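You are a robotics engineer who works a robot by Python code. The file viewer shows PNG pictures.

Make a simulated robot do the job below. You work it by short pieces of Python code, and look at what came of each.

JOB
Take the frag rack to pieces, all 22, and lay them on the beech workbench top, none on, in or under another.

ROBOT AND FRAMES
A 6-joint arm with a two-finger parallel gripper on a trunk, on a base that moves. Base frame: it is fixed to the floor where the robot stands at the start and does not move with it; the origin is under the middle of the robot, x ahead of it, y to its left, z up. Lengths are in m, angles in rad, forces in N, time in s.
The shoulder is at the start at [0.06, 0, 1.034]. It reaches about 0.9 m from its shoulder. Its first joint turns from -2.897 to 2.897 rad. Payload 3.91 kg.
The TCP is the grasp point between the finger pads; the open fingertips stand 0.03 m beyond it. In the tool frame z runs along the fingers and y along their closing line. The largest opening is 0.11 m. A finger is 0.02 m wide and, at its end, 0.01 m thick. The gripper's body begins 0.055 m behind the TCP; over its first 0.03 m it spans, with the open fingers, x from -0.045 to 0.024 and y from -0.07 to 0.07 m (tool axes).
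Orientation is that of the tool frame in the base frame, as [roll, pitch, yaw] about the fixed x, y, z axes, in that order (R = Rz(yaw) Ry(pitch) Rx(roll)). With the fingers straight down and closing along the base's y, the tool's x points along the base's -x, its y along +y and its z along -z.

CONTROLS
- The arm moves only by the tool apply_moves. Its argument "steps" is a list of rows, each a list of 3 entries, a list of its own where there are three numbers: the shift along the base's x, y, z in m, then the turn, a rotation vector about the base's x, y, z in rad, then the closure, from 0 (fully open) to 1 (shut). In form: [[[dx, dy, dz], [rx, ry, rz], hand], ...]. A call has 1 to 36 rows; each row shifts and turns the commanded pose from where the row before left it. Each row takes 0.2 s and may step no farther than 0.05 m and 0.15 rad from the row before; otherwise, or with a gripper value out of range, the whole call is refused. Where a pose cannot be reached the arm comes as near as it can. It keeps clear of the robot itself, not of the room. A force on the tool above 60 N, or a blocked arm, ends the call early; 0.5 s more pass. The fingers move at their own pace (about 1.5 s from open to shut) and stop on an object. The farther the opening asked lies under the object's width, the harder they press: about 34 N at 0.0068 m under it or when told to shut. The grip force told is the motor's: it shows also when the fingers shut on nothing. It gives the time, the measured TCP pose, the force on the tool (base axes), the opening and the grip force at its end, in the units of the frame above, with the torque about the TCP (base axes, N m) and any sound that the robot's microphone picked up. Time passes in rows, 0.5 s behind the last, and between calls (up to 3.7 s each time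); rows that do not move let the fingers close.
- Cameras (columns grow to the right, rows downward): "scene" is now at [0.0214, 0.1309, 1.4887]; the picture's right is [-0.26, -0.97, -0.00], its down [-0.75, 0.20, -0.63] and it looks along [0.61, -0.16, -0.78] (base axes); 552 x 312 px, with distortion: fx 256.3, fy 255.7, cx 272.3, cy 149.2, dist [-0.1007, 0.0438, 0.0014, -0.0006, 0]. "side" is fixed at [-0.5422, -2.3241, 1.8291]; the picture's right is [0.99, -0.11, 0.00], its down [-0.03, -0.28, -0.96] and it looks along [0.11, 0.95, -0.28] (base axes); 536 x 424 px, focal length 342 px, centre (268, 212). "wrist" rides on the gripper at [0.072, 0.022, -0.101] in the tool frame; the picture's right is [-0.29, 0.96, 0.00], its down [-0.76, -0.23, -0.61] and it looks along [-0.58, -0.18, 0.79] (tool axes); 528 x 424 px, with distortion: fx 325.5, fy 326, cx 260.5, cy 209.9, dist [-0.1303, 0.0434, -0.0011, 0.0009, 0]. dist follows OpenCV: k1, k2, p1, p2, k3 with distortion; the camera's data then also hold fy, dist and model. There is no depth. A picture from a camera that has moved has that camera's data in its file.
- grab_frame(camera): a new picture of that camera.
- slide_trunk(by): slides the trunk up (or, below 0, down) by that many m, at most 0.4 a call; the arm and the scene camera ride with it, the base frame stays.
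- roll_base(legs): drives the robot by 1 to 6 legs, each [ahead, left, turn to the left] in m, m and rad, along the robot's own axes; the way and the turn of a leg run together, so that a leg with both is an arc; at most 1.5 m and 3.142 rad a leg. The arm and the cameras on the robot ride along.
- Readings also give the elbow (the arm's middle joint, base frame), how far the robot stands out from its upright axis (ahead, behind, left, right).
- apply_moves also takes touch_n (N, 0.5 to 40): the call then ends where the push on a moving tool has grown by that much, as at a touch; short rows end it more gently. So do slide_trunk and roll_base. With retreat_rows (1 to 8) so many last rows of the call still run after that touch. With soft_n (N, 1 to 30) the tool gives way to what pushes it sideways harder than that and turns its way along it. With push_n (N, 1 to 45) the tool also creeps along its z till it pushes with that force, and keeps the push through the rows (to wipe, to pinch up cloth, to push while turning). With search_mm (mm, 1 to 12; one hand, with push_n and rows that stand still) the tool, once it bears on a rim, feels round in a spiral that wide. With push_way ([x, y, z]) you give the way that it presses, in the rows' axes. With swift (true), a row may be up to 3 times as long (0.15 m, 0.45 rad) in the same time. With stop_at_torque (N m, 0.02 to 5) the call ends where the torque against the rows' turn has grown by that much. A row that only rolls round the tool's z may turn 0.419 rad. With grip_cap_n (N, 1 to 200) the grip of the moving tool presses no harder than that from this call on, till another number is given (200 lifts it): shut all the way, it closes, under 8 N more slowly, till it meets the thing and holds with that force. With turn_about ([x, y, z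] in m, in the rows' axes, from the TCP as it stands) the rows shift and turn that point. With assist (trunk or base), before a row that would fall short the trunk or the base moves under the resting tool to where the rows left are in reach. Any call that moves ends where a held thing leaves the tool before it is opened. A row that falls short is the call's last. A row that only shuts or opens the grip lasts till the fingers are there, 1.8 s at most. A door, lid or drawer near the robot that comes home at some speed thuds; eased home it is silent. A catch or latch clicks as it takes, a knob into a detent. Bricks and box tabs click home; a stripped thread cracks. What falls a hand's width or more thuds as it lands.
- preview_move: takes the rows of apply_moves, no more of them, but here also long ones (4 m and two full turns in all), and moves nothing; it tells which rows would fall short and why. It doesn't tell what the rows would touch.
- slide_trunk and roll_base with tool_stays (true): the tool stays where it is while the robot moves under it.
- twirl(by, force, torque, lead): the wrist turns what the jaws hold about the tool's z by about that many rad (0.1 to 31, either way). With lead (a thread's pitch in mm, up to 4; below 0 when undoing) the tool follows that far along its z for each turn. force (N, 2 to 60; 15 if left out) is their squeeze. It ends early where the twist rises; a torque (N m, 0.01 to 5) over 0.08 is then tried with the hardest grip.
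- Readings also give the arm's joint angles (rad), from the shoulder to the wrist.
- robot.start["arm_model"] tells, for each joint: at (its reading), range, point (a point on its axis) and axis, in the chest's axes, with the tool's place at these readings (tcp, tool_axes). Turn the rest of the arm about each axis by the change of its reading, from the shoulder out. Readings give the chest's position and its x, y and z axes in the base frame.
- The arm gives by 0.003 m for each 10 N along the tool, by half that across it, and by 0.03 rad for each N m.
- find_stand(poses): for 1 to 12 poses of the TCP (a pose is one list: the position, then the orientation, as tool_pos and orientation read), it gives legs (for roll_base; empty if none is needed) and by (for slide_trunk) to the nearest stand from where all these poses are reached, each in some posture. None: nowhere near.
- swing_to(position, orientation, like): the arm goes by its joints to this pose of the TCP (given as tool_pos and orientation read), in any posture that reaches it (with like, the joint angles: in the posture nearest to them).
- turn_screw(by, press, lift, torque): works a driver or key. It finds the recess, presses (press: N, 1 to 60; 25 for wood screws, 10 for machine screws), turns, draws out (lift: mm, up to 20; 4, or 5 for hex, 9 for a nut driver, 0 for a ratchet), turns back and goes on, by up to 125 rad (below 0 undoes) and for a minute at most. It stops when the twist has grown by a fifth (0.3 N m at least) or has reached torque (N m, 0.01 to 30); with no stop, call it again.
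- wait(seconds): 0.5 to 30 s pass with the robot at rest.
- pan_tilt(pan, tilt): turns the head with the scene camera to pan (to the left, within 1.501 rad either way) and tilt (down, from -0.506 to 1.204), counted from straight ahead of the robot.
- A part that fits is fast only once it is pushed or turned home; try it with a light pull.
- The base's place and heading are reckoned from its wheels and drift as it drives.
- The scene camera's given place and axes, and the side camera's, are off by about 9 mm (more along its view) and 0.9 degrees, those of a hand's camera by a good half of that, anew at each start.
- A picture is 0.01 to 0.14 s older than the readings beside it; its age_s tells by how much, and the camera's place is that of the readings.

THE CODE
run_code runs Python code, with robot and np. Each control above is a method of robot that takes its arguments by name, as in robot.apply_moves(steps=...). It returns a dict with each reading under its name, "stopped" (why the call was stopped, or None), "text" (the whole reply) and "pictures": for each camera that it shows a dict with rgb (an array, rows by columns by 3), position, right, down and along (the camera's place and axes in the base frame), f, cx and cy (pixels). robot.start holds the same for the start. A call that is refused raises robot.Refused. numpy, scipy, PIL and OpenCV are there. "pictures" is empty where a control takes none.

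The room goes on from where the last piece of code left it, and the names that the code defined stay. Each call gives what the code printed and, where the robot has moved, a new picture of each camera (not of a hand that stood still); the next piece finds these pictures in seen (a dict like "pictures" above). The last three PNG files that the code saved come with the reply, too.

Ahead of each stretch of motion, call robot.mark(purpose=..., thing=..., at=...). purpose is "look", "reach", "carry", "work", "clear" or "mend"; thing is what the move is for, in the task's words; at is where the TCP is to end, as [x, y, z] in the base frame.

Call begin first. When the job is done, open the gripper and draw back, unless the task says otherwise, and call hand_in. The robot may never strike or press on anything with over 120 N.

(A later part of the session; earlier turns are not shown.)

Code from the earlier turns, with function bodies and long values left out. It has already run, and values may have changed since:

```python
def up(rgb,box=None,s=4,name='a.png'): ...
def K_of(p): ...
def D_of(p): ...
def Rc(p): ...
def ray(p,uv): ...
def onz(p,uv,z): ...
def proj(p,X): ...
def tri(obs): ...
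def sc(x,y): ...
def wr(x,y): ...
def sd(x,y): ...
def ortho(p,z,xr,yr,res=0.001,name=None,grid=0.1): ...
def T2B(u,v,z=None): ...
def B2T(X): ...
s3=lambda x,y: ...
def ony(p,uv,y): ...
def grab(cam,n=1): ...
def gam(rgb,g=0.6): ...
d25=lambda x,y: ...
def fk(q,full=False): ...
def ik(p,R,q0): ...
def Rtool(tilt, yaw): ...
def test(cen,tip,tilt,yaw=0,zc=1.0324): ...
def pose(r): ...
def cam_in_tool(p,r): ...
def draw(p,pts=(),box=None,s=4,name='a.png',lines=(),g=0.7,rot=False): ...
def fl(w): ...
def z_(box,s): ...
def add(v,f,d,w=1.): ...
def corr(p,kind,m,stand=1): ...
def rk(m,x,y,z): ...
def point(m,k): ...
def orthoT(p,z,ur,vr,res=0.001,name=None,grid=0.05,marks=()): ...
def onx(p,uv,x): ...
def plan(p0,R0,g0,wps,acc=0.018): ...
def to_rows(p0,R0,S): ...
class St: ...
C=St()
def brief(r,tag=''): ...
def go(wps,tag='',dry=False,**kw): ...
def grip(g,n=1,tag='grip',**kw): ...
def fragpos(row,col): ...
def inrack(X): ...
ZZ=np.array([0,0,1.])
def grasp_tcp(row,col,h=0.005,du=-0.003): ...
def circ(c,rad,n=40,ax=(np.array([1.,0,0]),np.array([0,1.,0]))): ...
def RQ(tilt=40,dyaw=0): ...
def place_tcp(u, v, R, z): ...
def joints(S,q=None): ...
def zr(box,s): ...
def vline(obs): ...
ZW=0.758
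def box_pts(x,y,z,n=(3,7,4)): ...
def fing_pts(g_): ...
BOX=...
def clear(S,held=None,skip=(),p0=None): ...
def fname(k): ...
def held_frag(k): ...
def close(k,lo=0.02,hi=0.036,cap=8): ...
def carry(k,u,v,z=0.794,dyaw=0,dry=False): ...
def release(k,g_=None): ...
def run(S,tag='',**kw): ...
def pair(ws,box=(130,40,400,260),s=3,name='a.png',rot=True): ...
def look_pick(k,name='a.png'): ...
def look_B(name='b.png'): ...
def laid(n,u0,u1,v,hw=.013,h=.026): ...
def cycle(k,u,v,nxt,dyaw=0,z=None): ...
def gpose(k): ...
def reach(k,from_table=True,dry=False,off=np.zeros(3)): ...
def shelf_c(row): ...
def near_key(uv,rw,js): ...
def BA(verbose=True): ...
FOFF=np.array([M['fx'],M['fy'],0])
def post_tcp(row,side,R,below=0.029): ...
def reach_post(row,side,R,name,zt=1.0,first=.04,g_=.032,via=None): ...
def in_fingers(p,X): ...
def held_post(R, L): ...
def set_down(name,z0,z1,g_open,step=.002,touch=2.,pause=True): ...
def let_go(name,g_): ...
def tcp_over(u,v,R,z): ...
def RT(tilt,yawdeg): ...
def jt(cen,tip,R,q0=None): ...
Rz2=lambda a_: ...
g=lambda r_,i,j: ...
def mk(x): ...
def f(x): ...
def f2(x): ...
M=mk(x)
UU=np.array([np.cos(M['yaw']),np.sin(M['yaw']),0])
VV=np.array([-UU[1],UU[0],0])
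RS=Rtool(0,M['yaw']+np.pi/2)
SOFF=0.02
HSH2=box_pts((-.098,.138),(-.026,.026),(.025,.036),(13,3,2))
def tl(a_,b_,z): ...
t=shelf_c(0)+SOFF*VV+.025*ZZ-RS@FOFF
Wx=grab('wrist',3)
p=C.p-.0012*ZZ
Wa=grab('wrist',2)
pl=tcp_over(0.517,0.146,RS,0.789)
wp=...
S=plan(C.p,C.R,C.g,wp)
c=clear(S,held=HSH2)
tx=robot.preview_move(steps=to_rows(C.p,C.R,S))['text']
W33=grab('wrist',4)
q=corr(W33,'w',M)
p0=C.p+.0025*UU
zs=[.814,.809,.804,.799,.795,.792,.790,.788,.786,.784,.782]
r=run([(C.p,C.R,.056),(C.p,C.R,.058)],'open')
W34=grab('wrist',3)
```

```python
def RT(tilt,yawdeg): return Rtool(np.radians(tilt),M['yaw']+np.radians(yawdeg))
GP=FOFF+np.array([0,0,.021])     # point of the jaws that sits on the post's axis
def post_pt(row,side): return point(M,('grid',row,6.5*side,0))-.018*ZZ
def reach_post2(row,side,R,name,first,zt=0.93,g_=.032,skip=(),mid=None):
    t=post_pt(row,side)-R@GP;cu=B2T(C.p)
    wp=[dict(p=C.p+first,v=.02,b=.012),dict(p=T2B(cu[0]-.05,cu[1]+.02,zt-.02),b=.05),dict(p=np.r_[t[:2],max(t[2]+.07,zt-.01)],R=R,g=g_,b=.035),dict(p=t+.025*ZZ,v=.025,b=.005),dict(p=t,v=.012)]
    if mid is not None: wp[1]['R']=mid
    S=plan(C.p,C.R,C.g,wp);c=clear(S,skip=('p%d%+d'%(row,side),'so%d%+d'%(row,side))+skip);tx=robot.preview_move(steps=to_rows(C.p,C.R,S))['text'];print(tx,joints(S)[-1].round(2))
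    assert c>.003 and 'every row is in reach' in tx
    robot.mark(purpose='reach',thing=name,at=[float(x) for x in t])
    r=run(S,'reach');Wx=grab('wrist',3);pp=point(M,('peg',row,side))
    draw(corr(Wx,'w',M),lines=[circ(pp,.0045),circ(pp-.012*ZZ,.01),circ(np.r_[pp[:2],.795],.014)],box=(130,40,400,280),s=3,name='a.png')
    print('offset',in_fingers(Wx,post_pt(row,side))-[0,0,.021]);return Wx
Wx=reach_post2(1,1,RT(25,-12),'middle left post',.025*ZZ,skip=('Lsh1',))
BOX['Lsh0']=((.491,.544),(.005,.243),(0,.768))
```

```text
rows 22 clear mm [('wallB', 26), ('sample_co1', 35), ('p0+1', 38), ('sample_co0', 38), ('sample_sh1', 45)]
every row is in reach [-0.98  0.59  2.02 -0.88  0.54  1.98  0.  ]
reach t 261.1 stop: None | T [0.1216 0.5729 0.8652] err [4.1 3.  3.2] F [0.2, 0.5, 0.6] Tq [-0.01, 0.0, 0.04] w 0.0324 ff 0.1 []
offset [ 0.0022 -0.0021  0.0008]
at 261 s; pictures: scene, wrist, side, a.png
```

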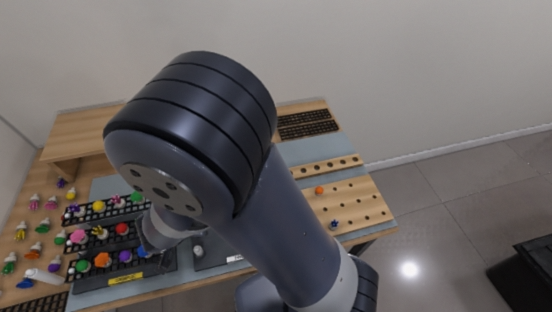

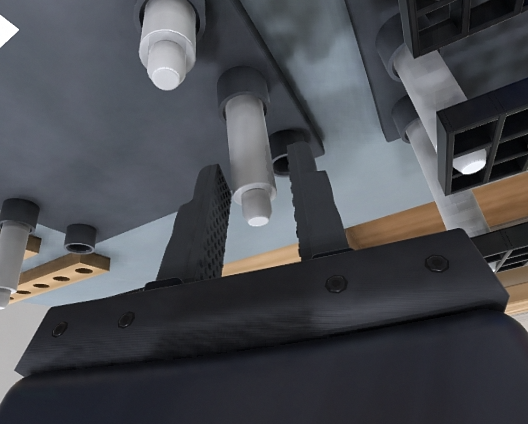

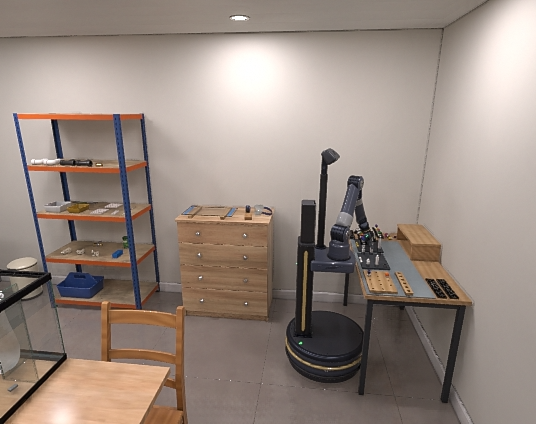

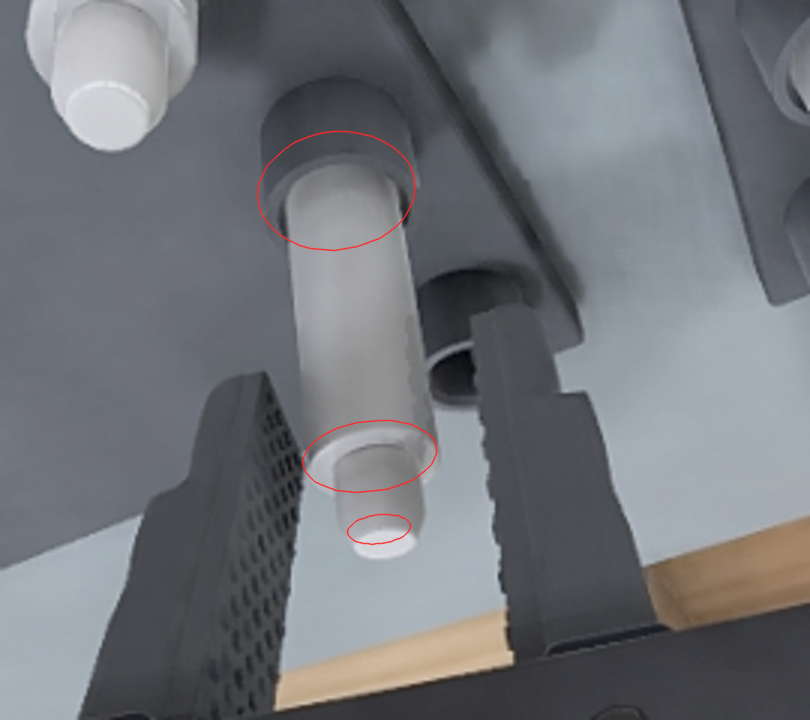

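```python
def held_post2(R,L):
    c0=R@GP;P_=[c0+[.01*np.cos(a_),.01*np.sin(a_),-z] for z in np.linspace(-.02,L,7) for a_ in np.arange(6)*np.pi/3]
    return np.array(P_)@R
def do_post(row,side,name,Wx,u,v,yaw,dy=0,zt=None):
    o=in_fingers(Wx,post_pt(row,side))-[0,0,.021]
    p=C.p+C.R@np.array([o[0]*.5,o[1]+dy,0])
    r=run([(p,C.R,.028),(p,C.R,0.)],'close',grip_cap_n=15)
    assert .016<r['grip_width']<.023
    zg=(C.p[2]+r['tool_pos'][2])/2;Rg=C.R
    robot.mark(purpose='work',thing=name,at=[float(x) for x in C.p+.028*ZZ])
    r=go([dict(p=C.p+.028*ZZ,v=.005)],'lift',touch_n=8)
    assert not r['stopped'] and r['grip_width']>.016
    Wa=grab('wrist',2)
    BOX.pop('p%d%+d'%(row,side));L=.034+.03*row
    R=RT(25,yaw);pl=np.r_[T2B(u,v)-(R@GP)[:2],zg-.0215];zt=zt or zg+.06
    wp=[dict(p=np.r_[C.p[:2],zt]+.015*UU,b=.03),dict(p=np.r_[T2B(u-.05,v+.015),zt-.01],R=R,b=.06),dict(p=pl+.035*ZZ,b=.015,v=.035),dict(p=pl+.008*ZZ,v=.018)]
    S=plan(C.p,C.R,C.g,wp);c=clear(S,held=held_post2(Rg,L));tx=robot.preview_move(steps=to_rows(C.p,C.R,S))['text'];print(tx)
    assert c>.003 and 'every row is in reach' in tx
    robot.mark(purpose='carry',thing=name,at=[float(x) for x in pl])
    r=run(S,'carry');Wb=grab('wrist',2)
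    r=set_down('',C.p[2]-.002,C.p[2]-.02,None);Wc=grab('wrist',2)
    pair([Wa,Wb,Wc],box=(130,0,400,260),s=2,name='c.png')
    return r
r=do_post(1,1,'middle left post',Wx,0.574,0.06,-15,dy=.0004)
```

```text
close t 262.4 stop: None | T [0.1196 0.5699 0.8651] err [3.  1.8 3.6] F [-0.1, 0.7, 1.2] Tq [0.05, -0.02, 0.03] w 0.0188 ff 9.6 []
lift t 264.2 stop: None | T [0.118  0.5696 0.8913] err [1.4 1.9 1.8] F [-0.4, -1.0, 0.0] Tq [-0.03, 0.01, -0.02] w 0.0189 ff 13.0 []
rows 20 clear mm [('wallB', 13), ('so1+1', 14), ('Lsh0', 20), ('plate', 32), ('so2+1', 37)]
every row is in reach
carry t 269.1 stop: None | T [0.5668 0.0635 0.8503] err [0.9 2.7 0.5] F [1.0, -0.5, -0.1] Tq [-0.02, 0.02, 0.03] w 0.0189 ff 13.0 []
down t 271.0 stop: stopped in row 7: the force on the tool changed by as much as was asked; the commanded pose now lies on the row's line, as far along as the tool got | T [0.567  0.0629 0.842 ] err [ 0.8  1.6 12.1] F [0.4, 0.2, 0.4] Tq [-0.04, 0.0, 0.02] w 0.0189 ff 12.9 []
at 271 s; pictures: scene, wrist, side, c.png
```

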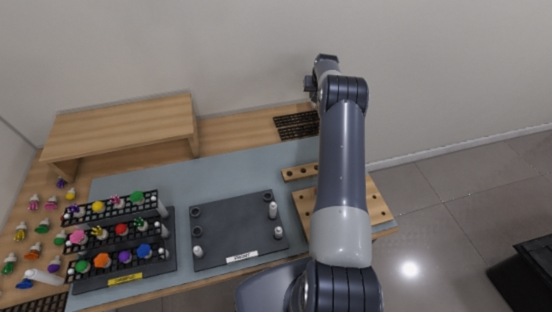

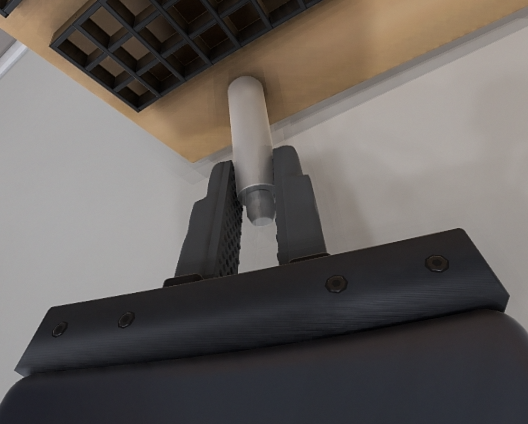

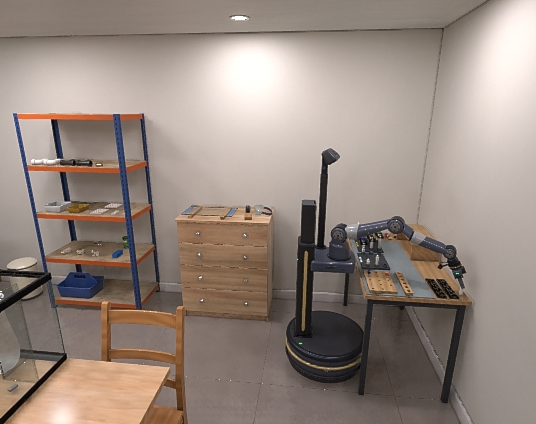

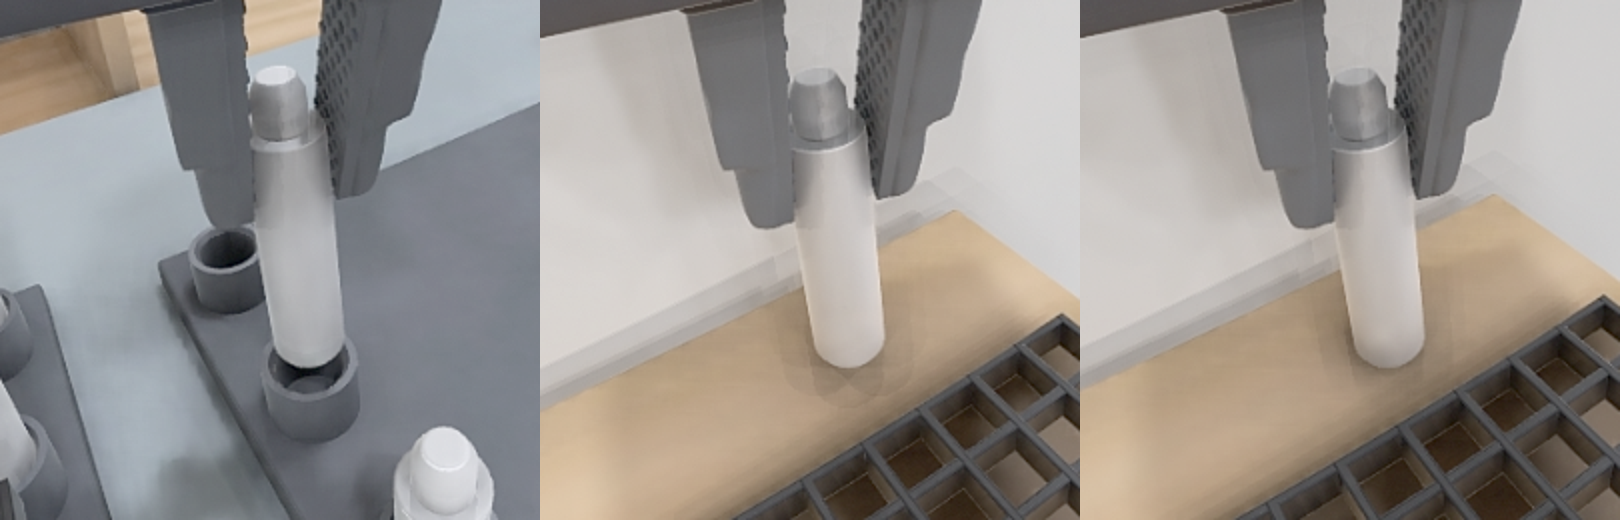

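```python
r=let_go('middle left post',.032);Wa=grab('wrist',1);Wb=grab('wrist',1);pair([Wa,Wb],box=(130,0,400,260),s=2,name='c.png')
Wx=reach_post2(0,1,RT(25,-15),'short left post',.04*ZZ-.012*UU,zt=.925,skip=())
BOX['Lp3']=((.564,.585),(.05,.072),(0,.843))
```

```text
open t 271.9 stop: None | T [0.5684 0.0615 0.841 ] err [ 1.  -1.7 -1. ] F [0.2, 1.1, 0.6] Tq [-0.01, -0.02, 0.0] w 0.0326 ff 0.0 ['mean force: [0.36, -0.14, 0.1]']
rows 23 clear mm [('wallB', 14), ('plate', 21), ('so1+1', 29), ('sample_co0', 34), ('mat', 34)]
every row is in reach [-1.16  0.66  2.09 -0.97  0.53  2.32  0.  ]
reach t 277.6 stop: None | T [0.0592 0.5696 0.8325] err [0.8 0.1 0.5] F [-0.4, 0.8, 0.2] Tq [0.0, -0.02, -0.02] w 0.0326 ff 0.1 []
offset [ 0.0002  0.0023 -0.0001]
at 278 s; pictures: scene, wrist, side, c.png, a.png
```

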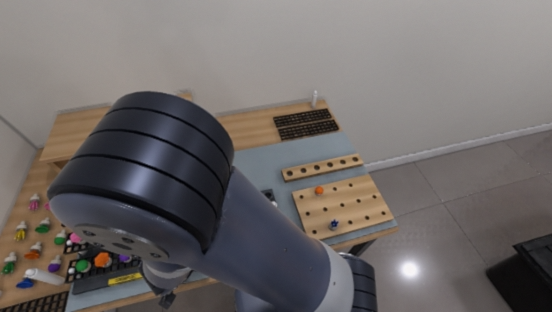

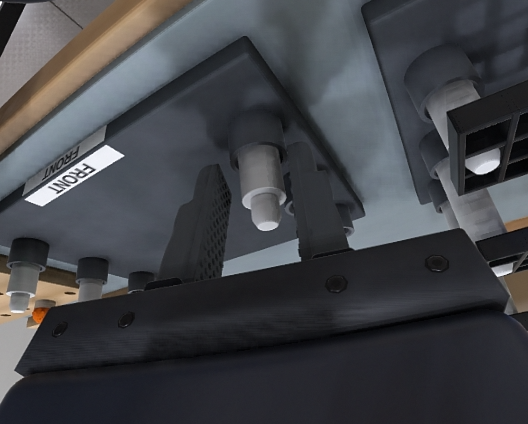

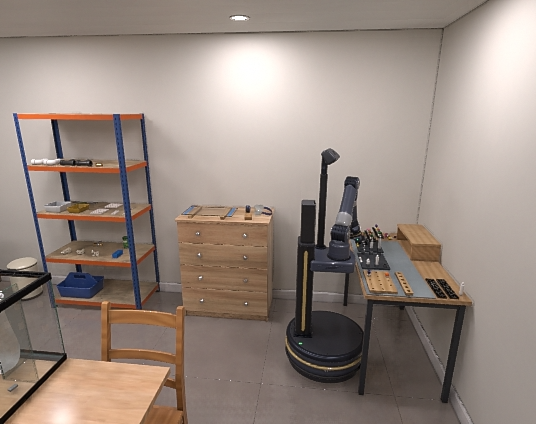

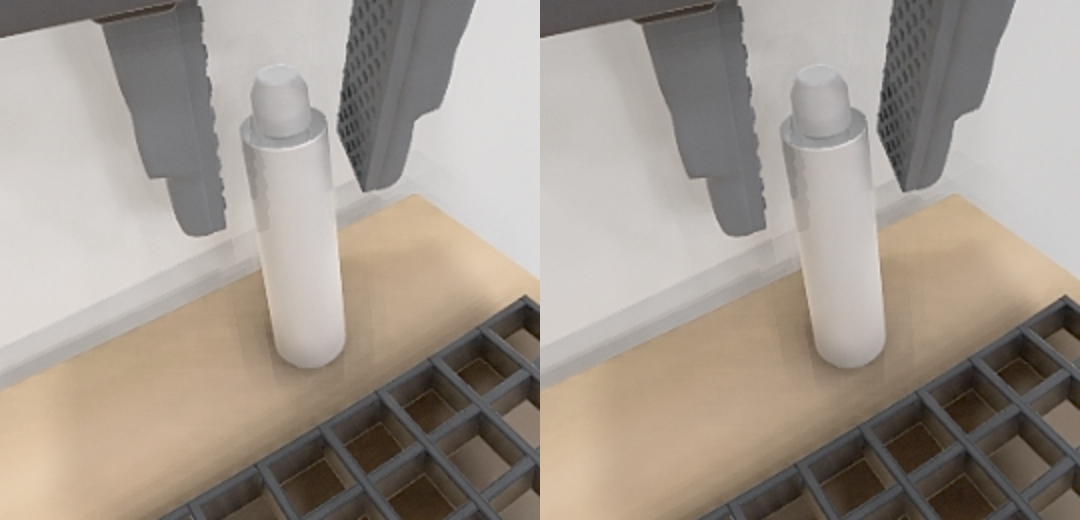

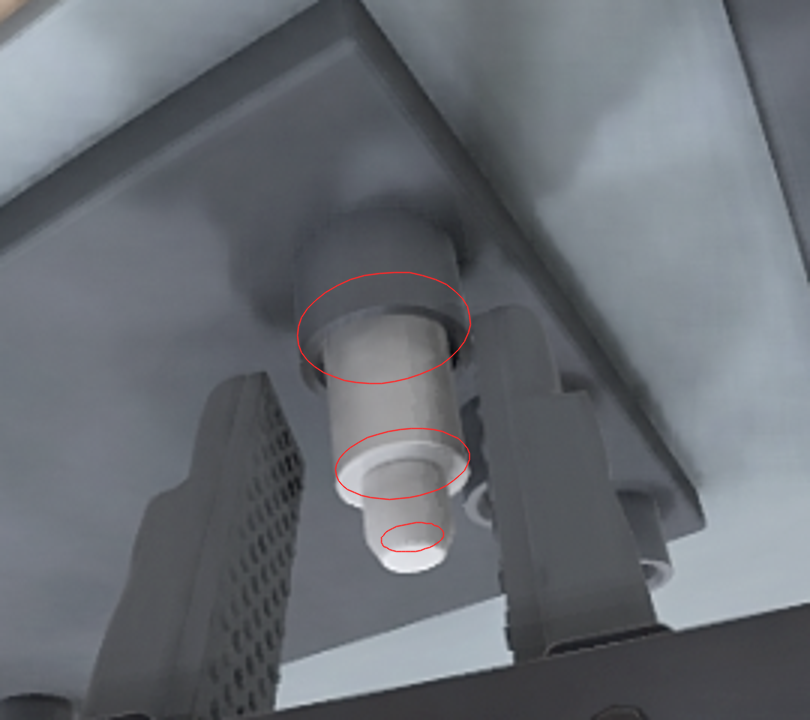

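```python
def do_post(row,side,name,Wx,u,v,yaw,dy=0,zt=None,dz=0):
    o=in_fingers(Wx,post_pt(row,side))-[0,0,.021]
    p=C.p+C.R@np.array([o[0]*.5,o[1]+dy,0])+dz*ZZ
    r=run([(p,C.R,.030),(p,C.R,0.)],'close',grip_cap_n=15)
    assert .016<r['grip_width']<.023
    zg=(C.p[2]+r['tool_pos'][2])/2;Rg=C.R
    robot.mark(purpose='work',thing=name,at=[float(x) for x in C.p+.028*ZZ])
    r=go([dict(p=C.p+.028*ZZ,v=.005)],'lift',touch_n=8)
    assert not r['stopped'] and r['grip_width']>.016
    Wa=grab('wrist',2)
    BOX.pop('p%d%+d'%(row,side));L=.034+.03*row
    R=RT(25,yaw);pl=np.r_[T2B(u,v)-(R@GP)[:2],zg-.0215];zt=zt or zg+.06
    wp=[dict(p=np.r_[C.p[:2],zt]+.015*UU,b=.03),dict(p=np.r_[T2B(u-.05,v+.015),zt-.01],R=R,b=.06),dict(p=pl+.035*ZZ,b=.015,v=.035),dict(p=pl+.007*ZZ,v=.018)]
    S=plan(C.p,C.R,C.g,wp);c=clear(S,held=held_post2(Rg,L));tx=robot.preview_move(steps=to_rows(C.p,C.R,S))['text'];print(tx)
    assert c>.003 and 'every row is in reach' in tx
    robot.mark(purpose='carry',thing=name,at=[float(x) for x in pl])
    r=run(S,'carry');Wb=grab('wrist',2)
    r=set_down('',C.p[2]-.002,C.p[2]-.02,None);Wc=grab('wrist',2)
    assert r['stopped']
    r=let_go(name,.032);Wd=grab('wrist',1)
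    pair([Wa,Wc,Wd],box=(130,0,400,260),s=2,name='c.png')
    return r
r=do_post(0,1,'short left post',Wx,0.574,0.16,-10,dz=.003)
```

```text
close t 279.1 stop: None | T [0.0588 0.572  0.8345] err [-0.2  0.4 -0.6] F [-0.4, -2.9, 0.2] Tq [-0.08, 0.03, -0.04] w 0.0189 ff 11.5 []
lift t 280.7 stop: None | T [0.0606 0.5704 0.864 ] err [ 1.2 -1.6  0.9] F [-0.1, 0.3, -0.5] Tq [0.0, 0.03, 0.0] w 0.0189 ff 12.7 []
rows 19 clear mm [('so0+1', 18), ('wallB', 19), ('Lsh0', 20), ('plate', 36), ('so1+1', 37)]
every row is in reach
carry t 285.5 stop: None | T [0.5673 0.1601 0.8204] err [ 0.8 -0.1  0.1] F [0.9, -0.2, -0.1] Tq [0.02, -0.02, 0.0] w 0.0189 ff 12.7 []
down t 287.4 stop: stopped in row 7: the force on the tool changed by as much as was asked; the commanded pose now lies on the row's line, as far along as the tool got | T [0.5672 0.1612 0.813 ] err [ 0.8  1.  12.7] F [-0.2, 0.2, 0.2] Tq [0.01, 0.01, 0.02] w 0.0189 ff 12.7 []
open t 288.4 stop: None | T [0.568  0.1595 0.8119] err [ 0.4 -1.8 -1.1] F [0.5, -0.2, 0.0] Tq [0.01, -0.01, -0.01] w 0.032 ff 0.2 ['mean force: [-0.09, 0.1, 0.28]']
at 288 s; pictures: scene, wrist, side, c.png
```

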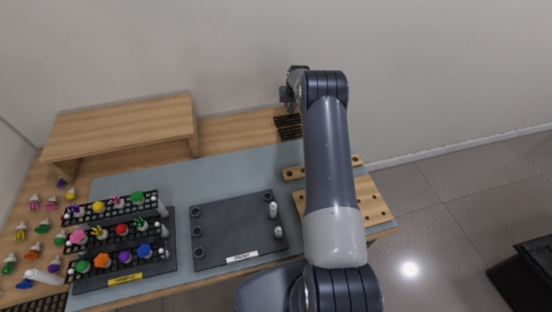

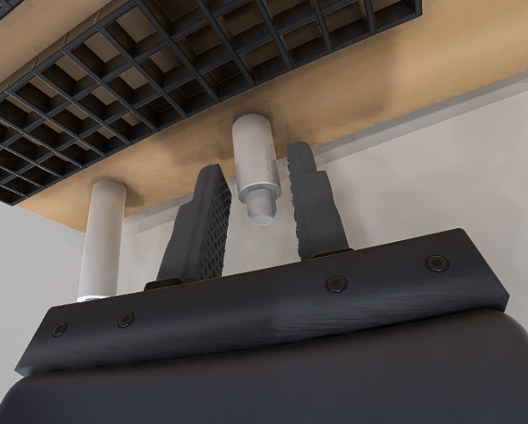

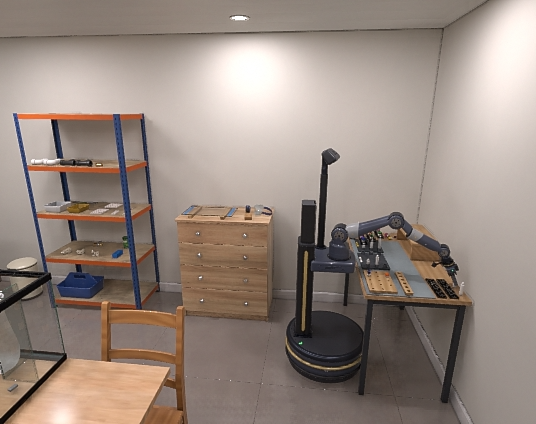

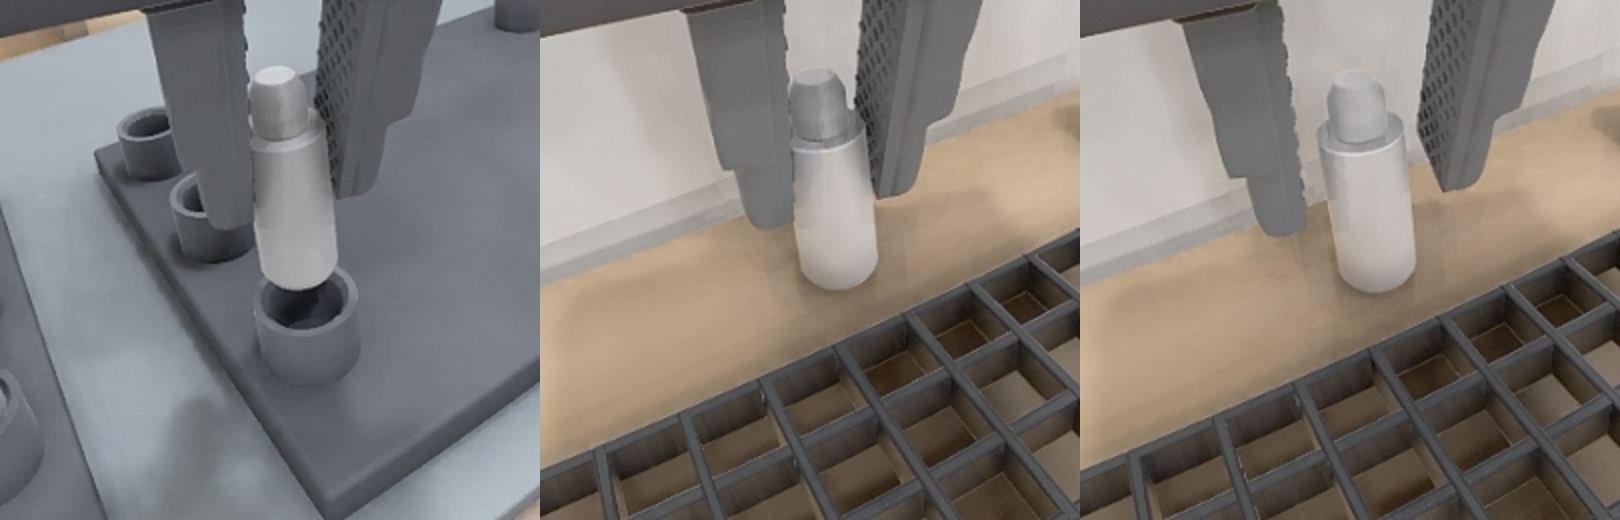

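```python
def post_pt(row,side): return point(M,('grid',row,6.5*side,0))-.0155*ZZ
Wx=reach_post2(1,-1,RT(25,-55),'middle right post',.04*ZZ-.012*UU,zt=.925,skip=())
BOX['Lp4']=((.564,.585),(.149,.171),(0,.813))
```

```text
rows 18 clear mm [('wallB', 20), ('p0-1', 24), ('Lsh0', 28), ('so0-1', 42), ('Lp3', 42)]
every row is in reach [-0.47  0.47  2.28 -0.96  0.54  2.31  0.  ]
reach t 292.9 stop: None | T [0.122  0.3553 0.8652] err [ 0.9 -1.6  0.7] F [-0.2, -0.2, -0.1] Tq [-0.01, 0.04, 0.0] w 0.032 ff 0.1 []
offset [0.0024 0.0006 0.    ]
at 293 s; pictures: scene, wrist, side, a.png
```

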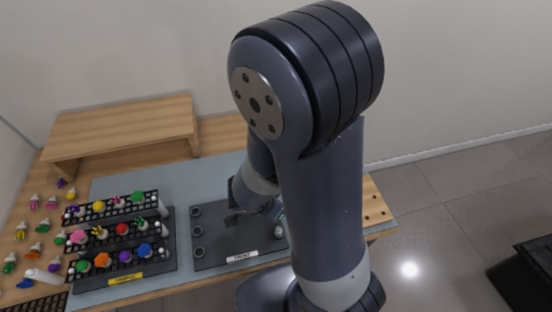

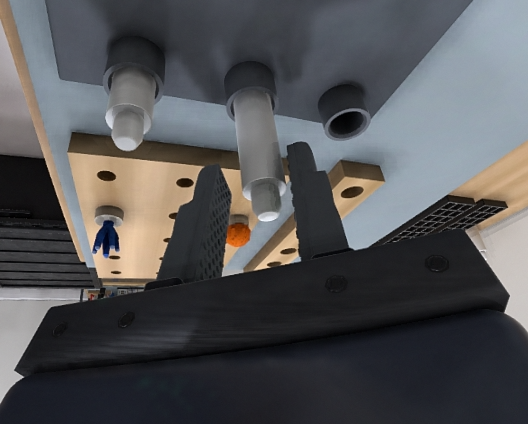

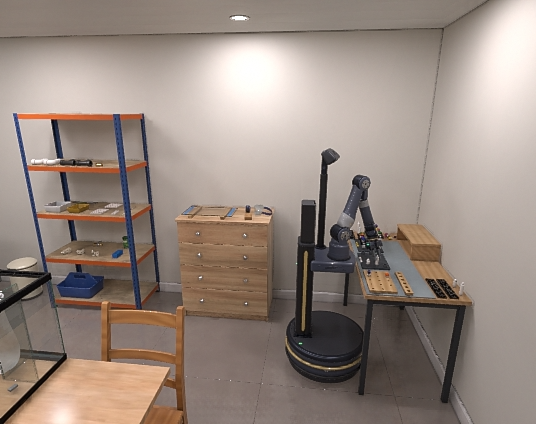

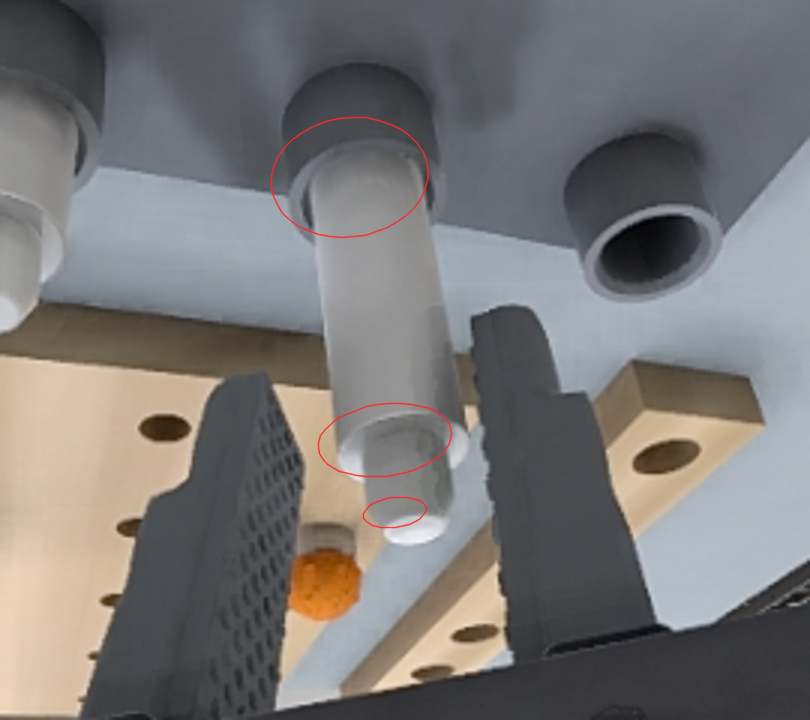

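```python
r=do_post(1,-1,'middle right post',Wx,0.574,0.11,-12,dy=.003,dz=.001)
```

```text
close t 294.4 stop: None | T [0.1238 0.3594 0.8657] err [ 0.6 -0.1  0.6] F [-0.5, 0.8, 1.1] Tq [0.08, -0.04, 0.0] w 0.0189 ff 12.9 []
lift t 296.0 stop: None | T [0.1222 0.3601 0.893 ] err [-0.9  1.  -0.2] F [-0.3, 0.0, -0.2] Tq [-0.03, 0.01, 0.01] w 0.0189 ff 13.3 []
rows 16 clear mm [('Lp3', 12), ('wallB', 16), ('so1-1', 17), ('Lp4', 19), ('Lsh0', 20)]
every row is in reach
carry t 300.4 stop: None | T [0.5662 0.1108 0.8521] err [-0.2  0.6  1.1] F [0.4, 0.7, -0.2] Tq [0.0, 0.01, 0.01] w 0.0189 ff 12.9 []
down t 302.0 stop: stopped in row 6: the force on the tool changed by as much as was asked; the commanded pose now lies on the row's line, as far along as the tool got | T [0.5659 0.1103 0.8435] err [-0.5  0.  12.3] F [0.0, 0.8, 0.9] Tq [-0.01, 0.0, -0.02] w 0.0189 ff 13.3 []
open t 302.9 stop: None | T [0.5655 0.1105 0.8447] err [-0.4  0.3  1.2] F [0.3, 0.3, -1.1] Tq [-0.02, 0.01, 0.02] w 0.0324 ff 0.2 ['mean force: [-0.09, -0.44, -0.01]']
at 303 s; pictures: scene, wrist, side, c.png
```

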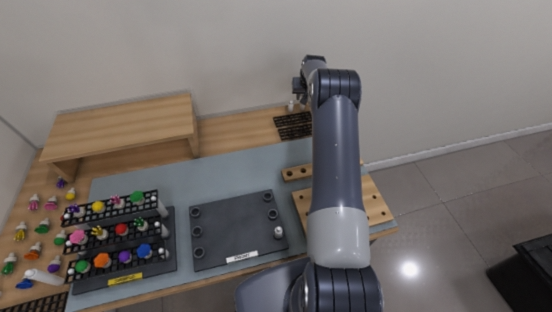

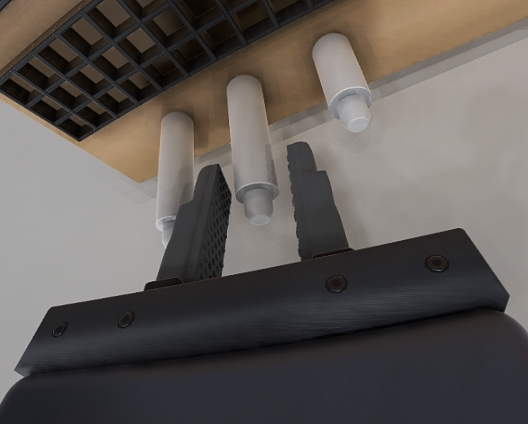

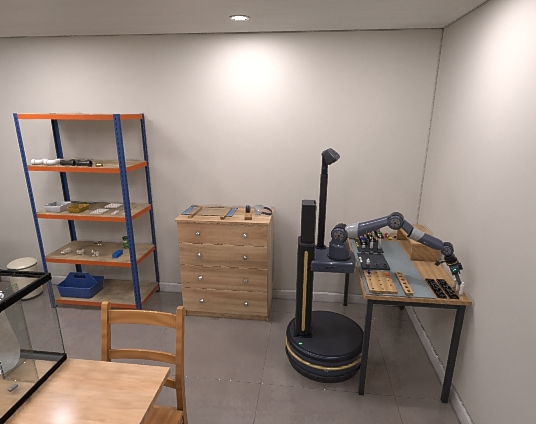

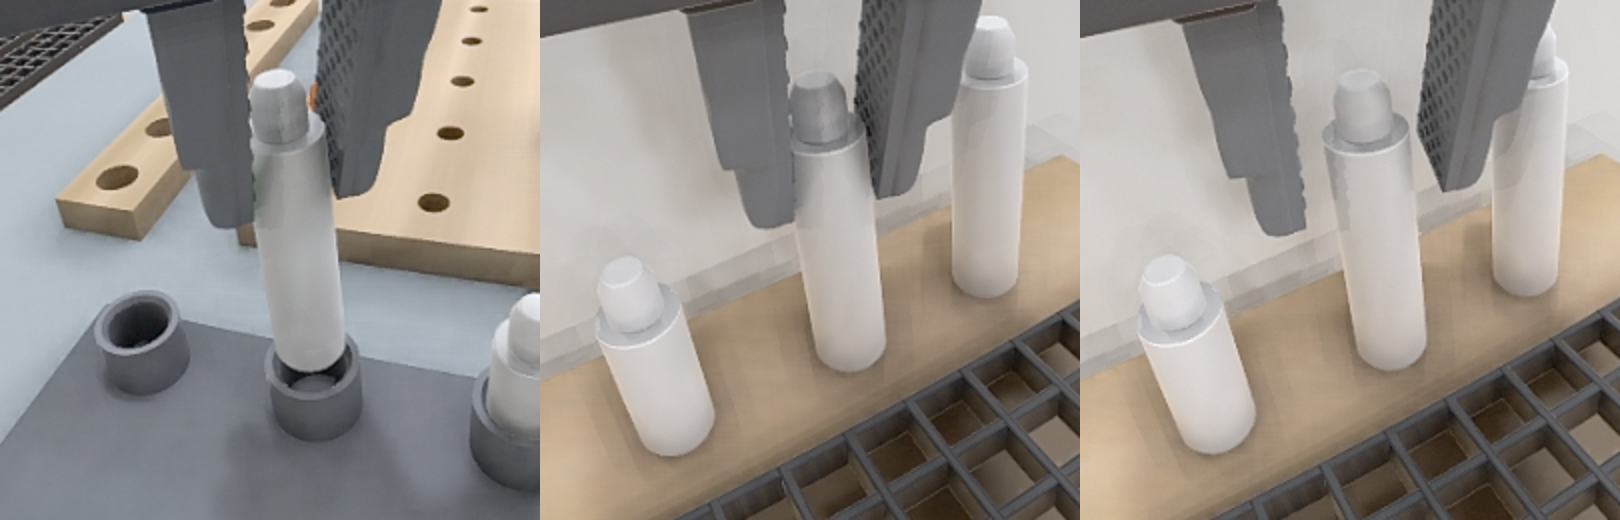

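```python
def post_pt(row,side): return point(M,('grid',row,6.5*side,0))-.0145*ZZ+.0025*UU
Wx=reach_post2(0,-1,RT(25,-78),'short right post',.04*ZZ-.012*UU,zt=.925,skip=())
BOX['Lp5']=((.564,.585),(.099,.121),(0,.843))
```

```text
rows 19 clear mm [('Lp3', 8), ('Lp4', 15), ('wallB', 19), ('so1-1', 21), ('plate', 25)]
every row is in reach [-0.57  0.58  2.32 -0.81  0.57  2.72  0.  ]
reach t 307.8 stop: None | T [0.0656 0.3584 0.8339] err [-0.1  0.1 -1.6] F [0.6, -0.6, 0.5] Tq [0.01, 0.01, 0.02] w 0.0324 ff 0.0 []
offset [ 0.0004  0.001  -0.0012]
at 308 s; pictures: scene, wrist, side, a.png
```

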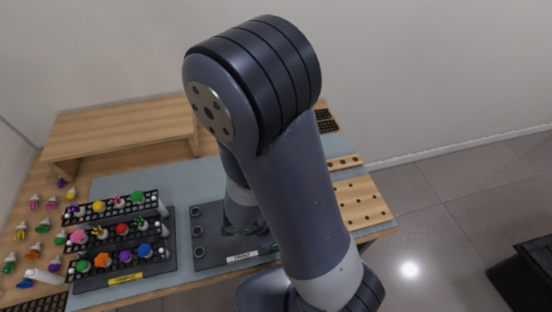

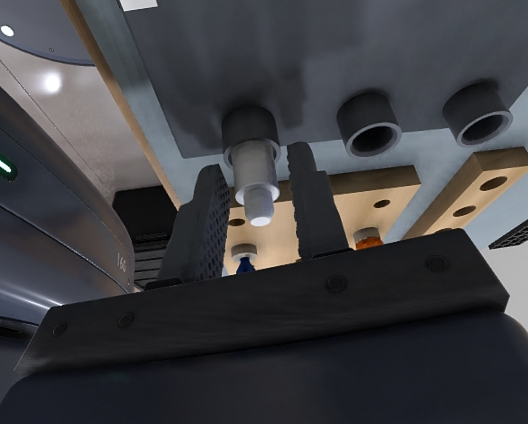

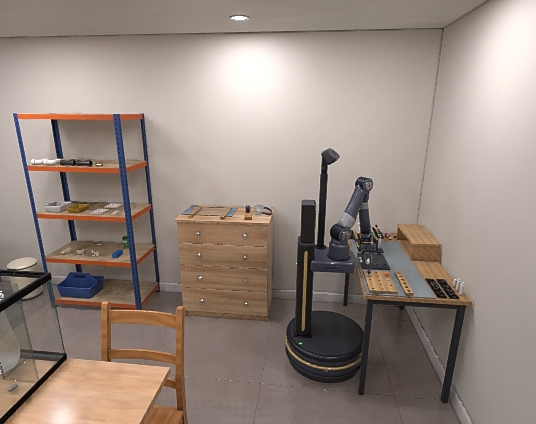

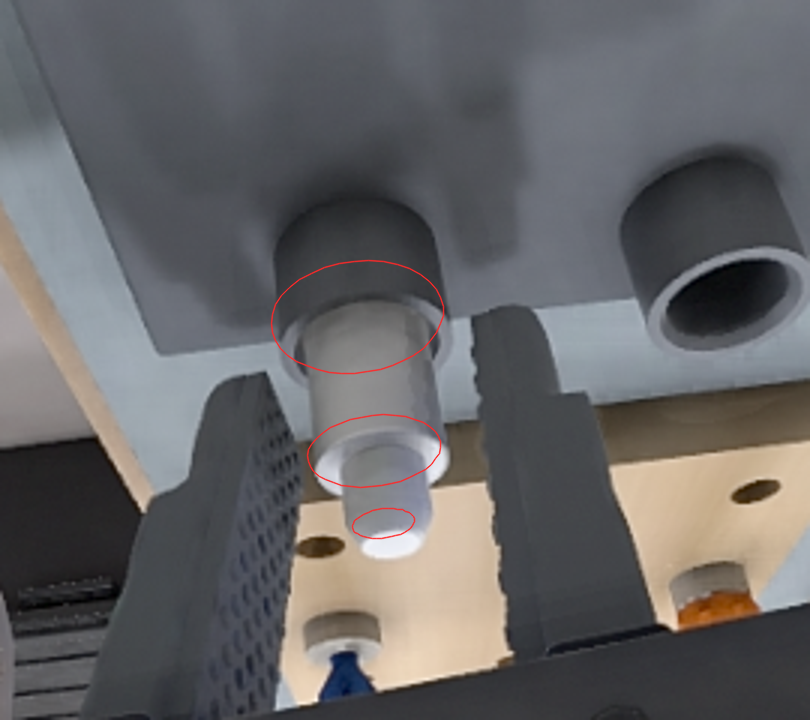

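```python
W40=Wx
r=do_post(0,-1,'short right post',Wx,0.574,0.207,-10,dy=-.0002,dz=.001)
W41=grab('wrist',4);R41=C.r
```

```text
close t 309.3 stop: None | T [0.0667 0.3583 0.8352] err [ 0.2 -0.5 -0.9] F [-2.9, 1.0, 0.4] Tq [-0.04, 0.09, -0.04] w 0.0189 ff 13.4 []
lift t 310.9 stop: None | T [0.0678 0.3581 0.8641] err [ 1.2 -0.9  0. ] F [-0.5, -0.5, 0.9] Tq [-0.01, 0.01, -0.03] w 0.0189 ff 12.9 []
rows 16 clear mm [('Lp4', 10), ('so0-1', 18), ('wallB', 19), ('Lsh0', 20), ('holder', 33)]
every row is in reach
carry t 314.9 stop: None | T [0.5655 0.2043 0.8212] err [-1.7 -2.3  0.1] F [-0.8, 0.4, -0.4] Tq [-0.02, 0.02, 0.01] w 0.0189 ff 13.2 []
down t 316.9 stop: stopped in row 7: the force on the tool changed by as much as was asked; the commanded pose now lies on the row's line, as far along as the tool got | T [0.5671 0.2061 0.8105] err [ 0.7 -0.5  9.3] F [-0.6, 0.8, 0.8] Tq [0.0, 0.01, -0.01] w 0.0189 ff 13.4 []
open t 318.6 stop: None | T [0.5657 0.2069 0.8128] err [-1.2  1.1  2.3] F [-0.1, -0.4, 0.5] Tq [0.03, -0.01, 0.0] w 0.0323 ff 0.1 ['mean force: [0.07, -0.12, 0.03]']
at 319 s; pictures: scene, wrist, side, c.png
```

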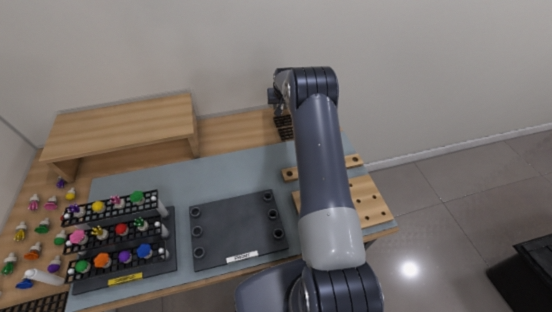

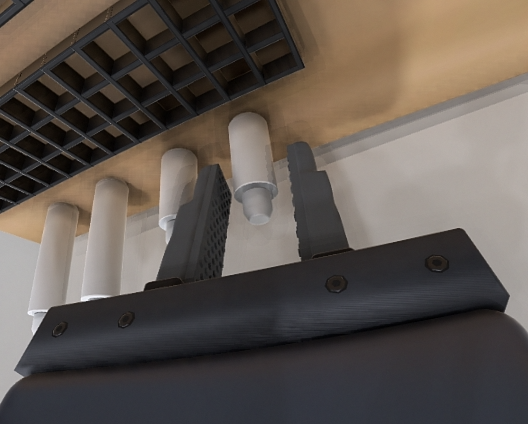

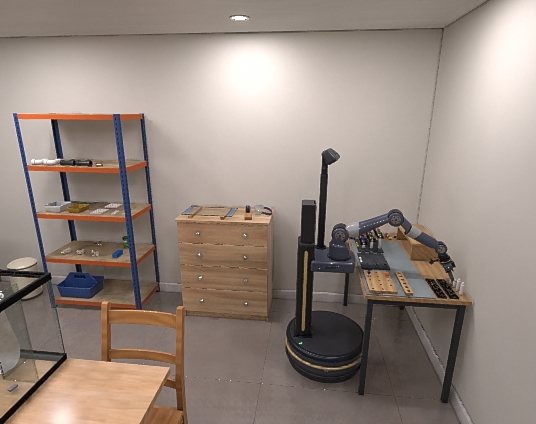

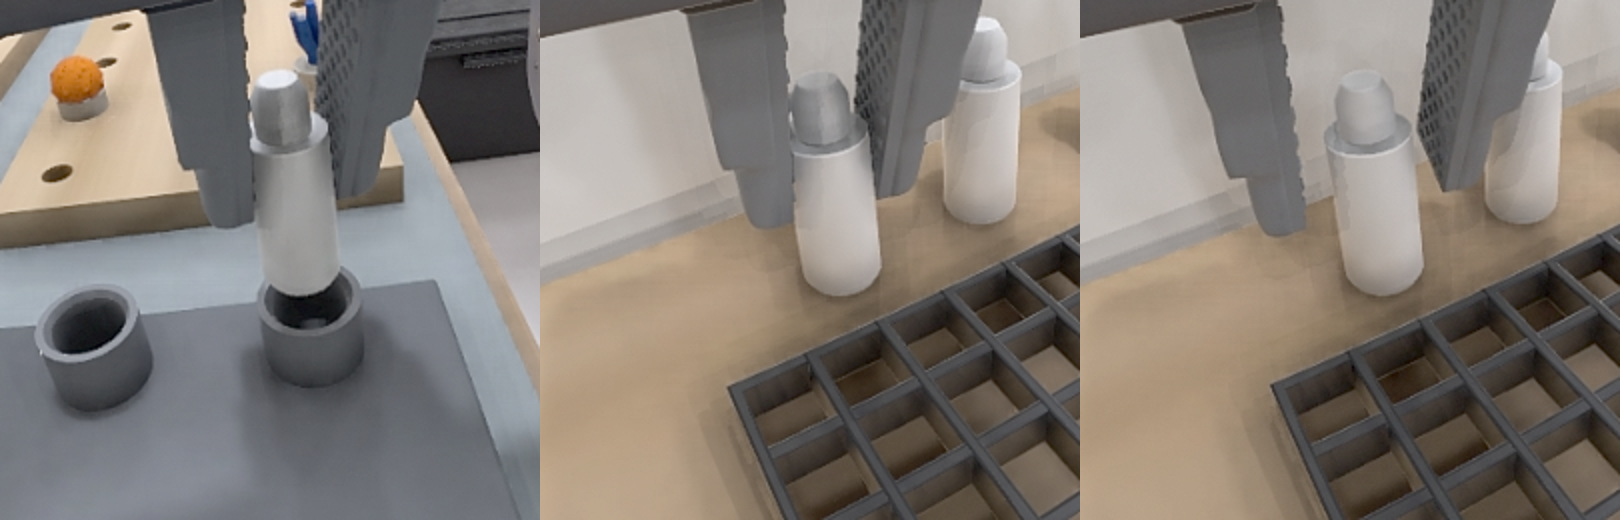

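```python
q=corr(W41,'w',M);print('shelf corner',B2T(onz(q,(304,67),.766)),B2T(onz(q,(276,0),.766)))
Sx=grab('scene',8);S41=Sx
draw(corr(Sx,'s',M),pts=[point(M,('base',a_,b_)) for a_ in(-1,1) for b_ in(-1,1)]+[np.r_[point(M,('peg',rw,s_))[:2],.798] for rw in range(3) for s_ in(-1,1)],box=(170,170,330,300),s=6,name='b.png')
RB=RT(0,0);sock=np.r_[point(M,('peg',1,-1))[:2],0.781]+.002*UU
t=sock-RB@(FOFF+[0,0,.03]);cu=B2T(C.p)
wp=[dict(p=C.p+.04*ZZ-.012*UU,v=.02,b=.012),dict(p=T2B(cu[0]-.07,cu[1]+.02,.88),b=.05),dict(p=np.r_[t[:2],.885],R=RB,g=.042,b=.035),dict(p=t+.025*ZZ,v=.025,b=.005),dict(p=t,v=.012)]
S=plan(C.p,C.R,C.g,wp);c=clear(S,skip=('so1-1','plate'));tx=robot.preview_move(steps=to_rows(C.p,C.R,S))['text'];print(tx,joints(S)[-1].round(2))
assert c>.003 and 'every row is in reach' in tx
robot.mark(purpose='reach',thing='base plate',at=[float(x) for x in t])
r=run(S,'reach');W42=grab('wrist',4)
BOX['Lp6']=((.564,.585),(.196,.218),(0,.813))
draw(corr(W42,'w',M),lines=[circ(np.r_[point(M,('peg',rw,-1))[:2],.798],.014) for rw in range(3)]+[[point(M,('base',-1,-1)),point(M,('base',-1,1)),point(M,('base',1,1))]],box=(100,0,430,280),s=3,name='a.png',g=.55)
print(in_fingers(W42,sock))
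```

```text
shelf corner [0.5481 0.2436 0.766 ] [0.5174 0.2441 0.766 ]
rows 17 clear mm [('Lp4', 5), ('mat', 15), ('wallB', 20), ('Lsh0', 26), ('holder', 30)]
every row is in reach [-0.11  0.64  2.18  0.    0.32  0.12  0.  ]
reach t 323.1 stop: None | T [0.1309 0.3517 0.8132] err [1.6 1.3 2.2] F [-0.8, -0.1, 1.4] Tq [0.02, 0.05, 0.01] w 0.0411 ff 0.2 []
[-0.0001  0.0002  0.0322]
at 323 s; pictures: scene, wrist, side, b.png, a.png
```

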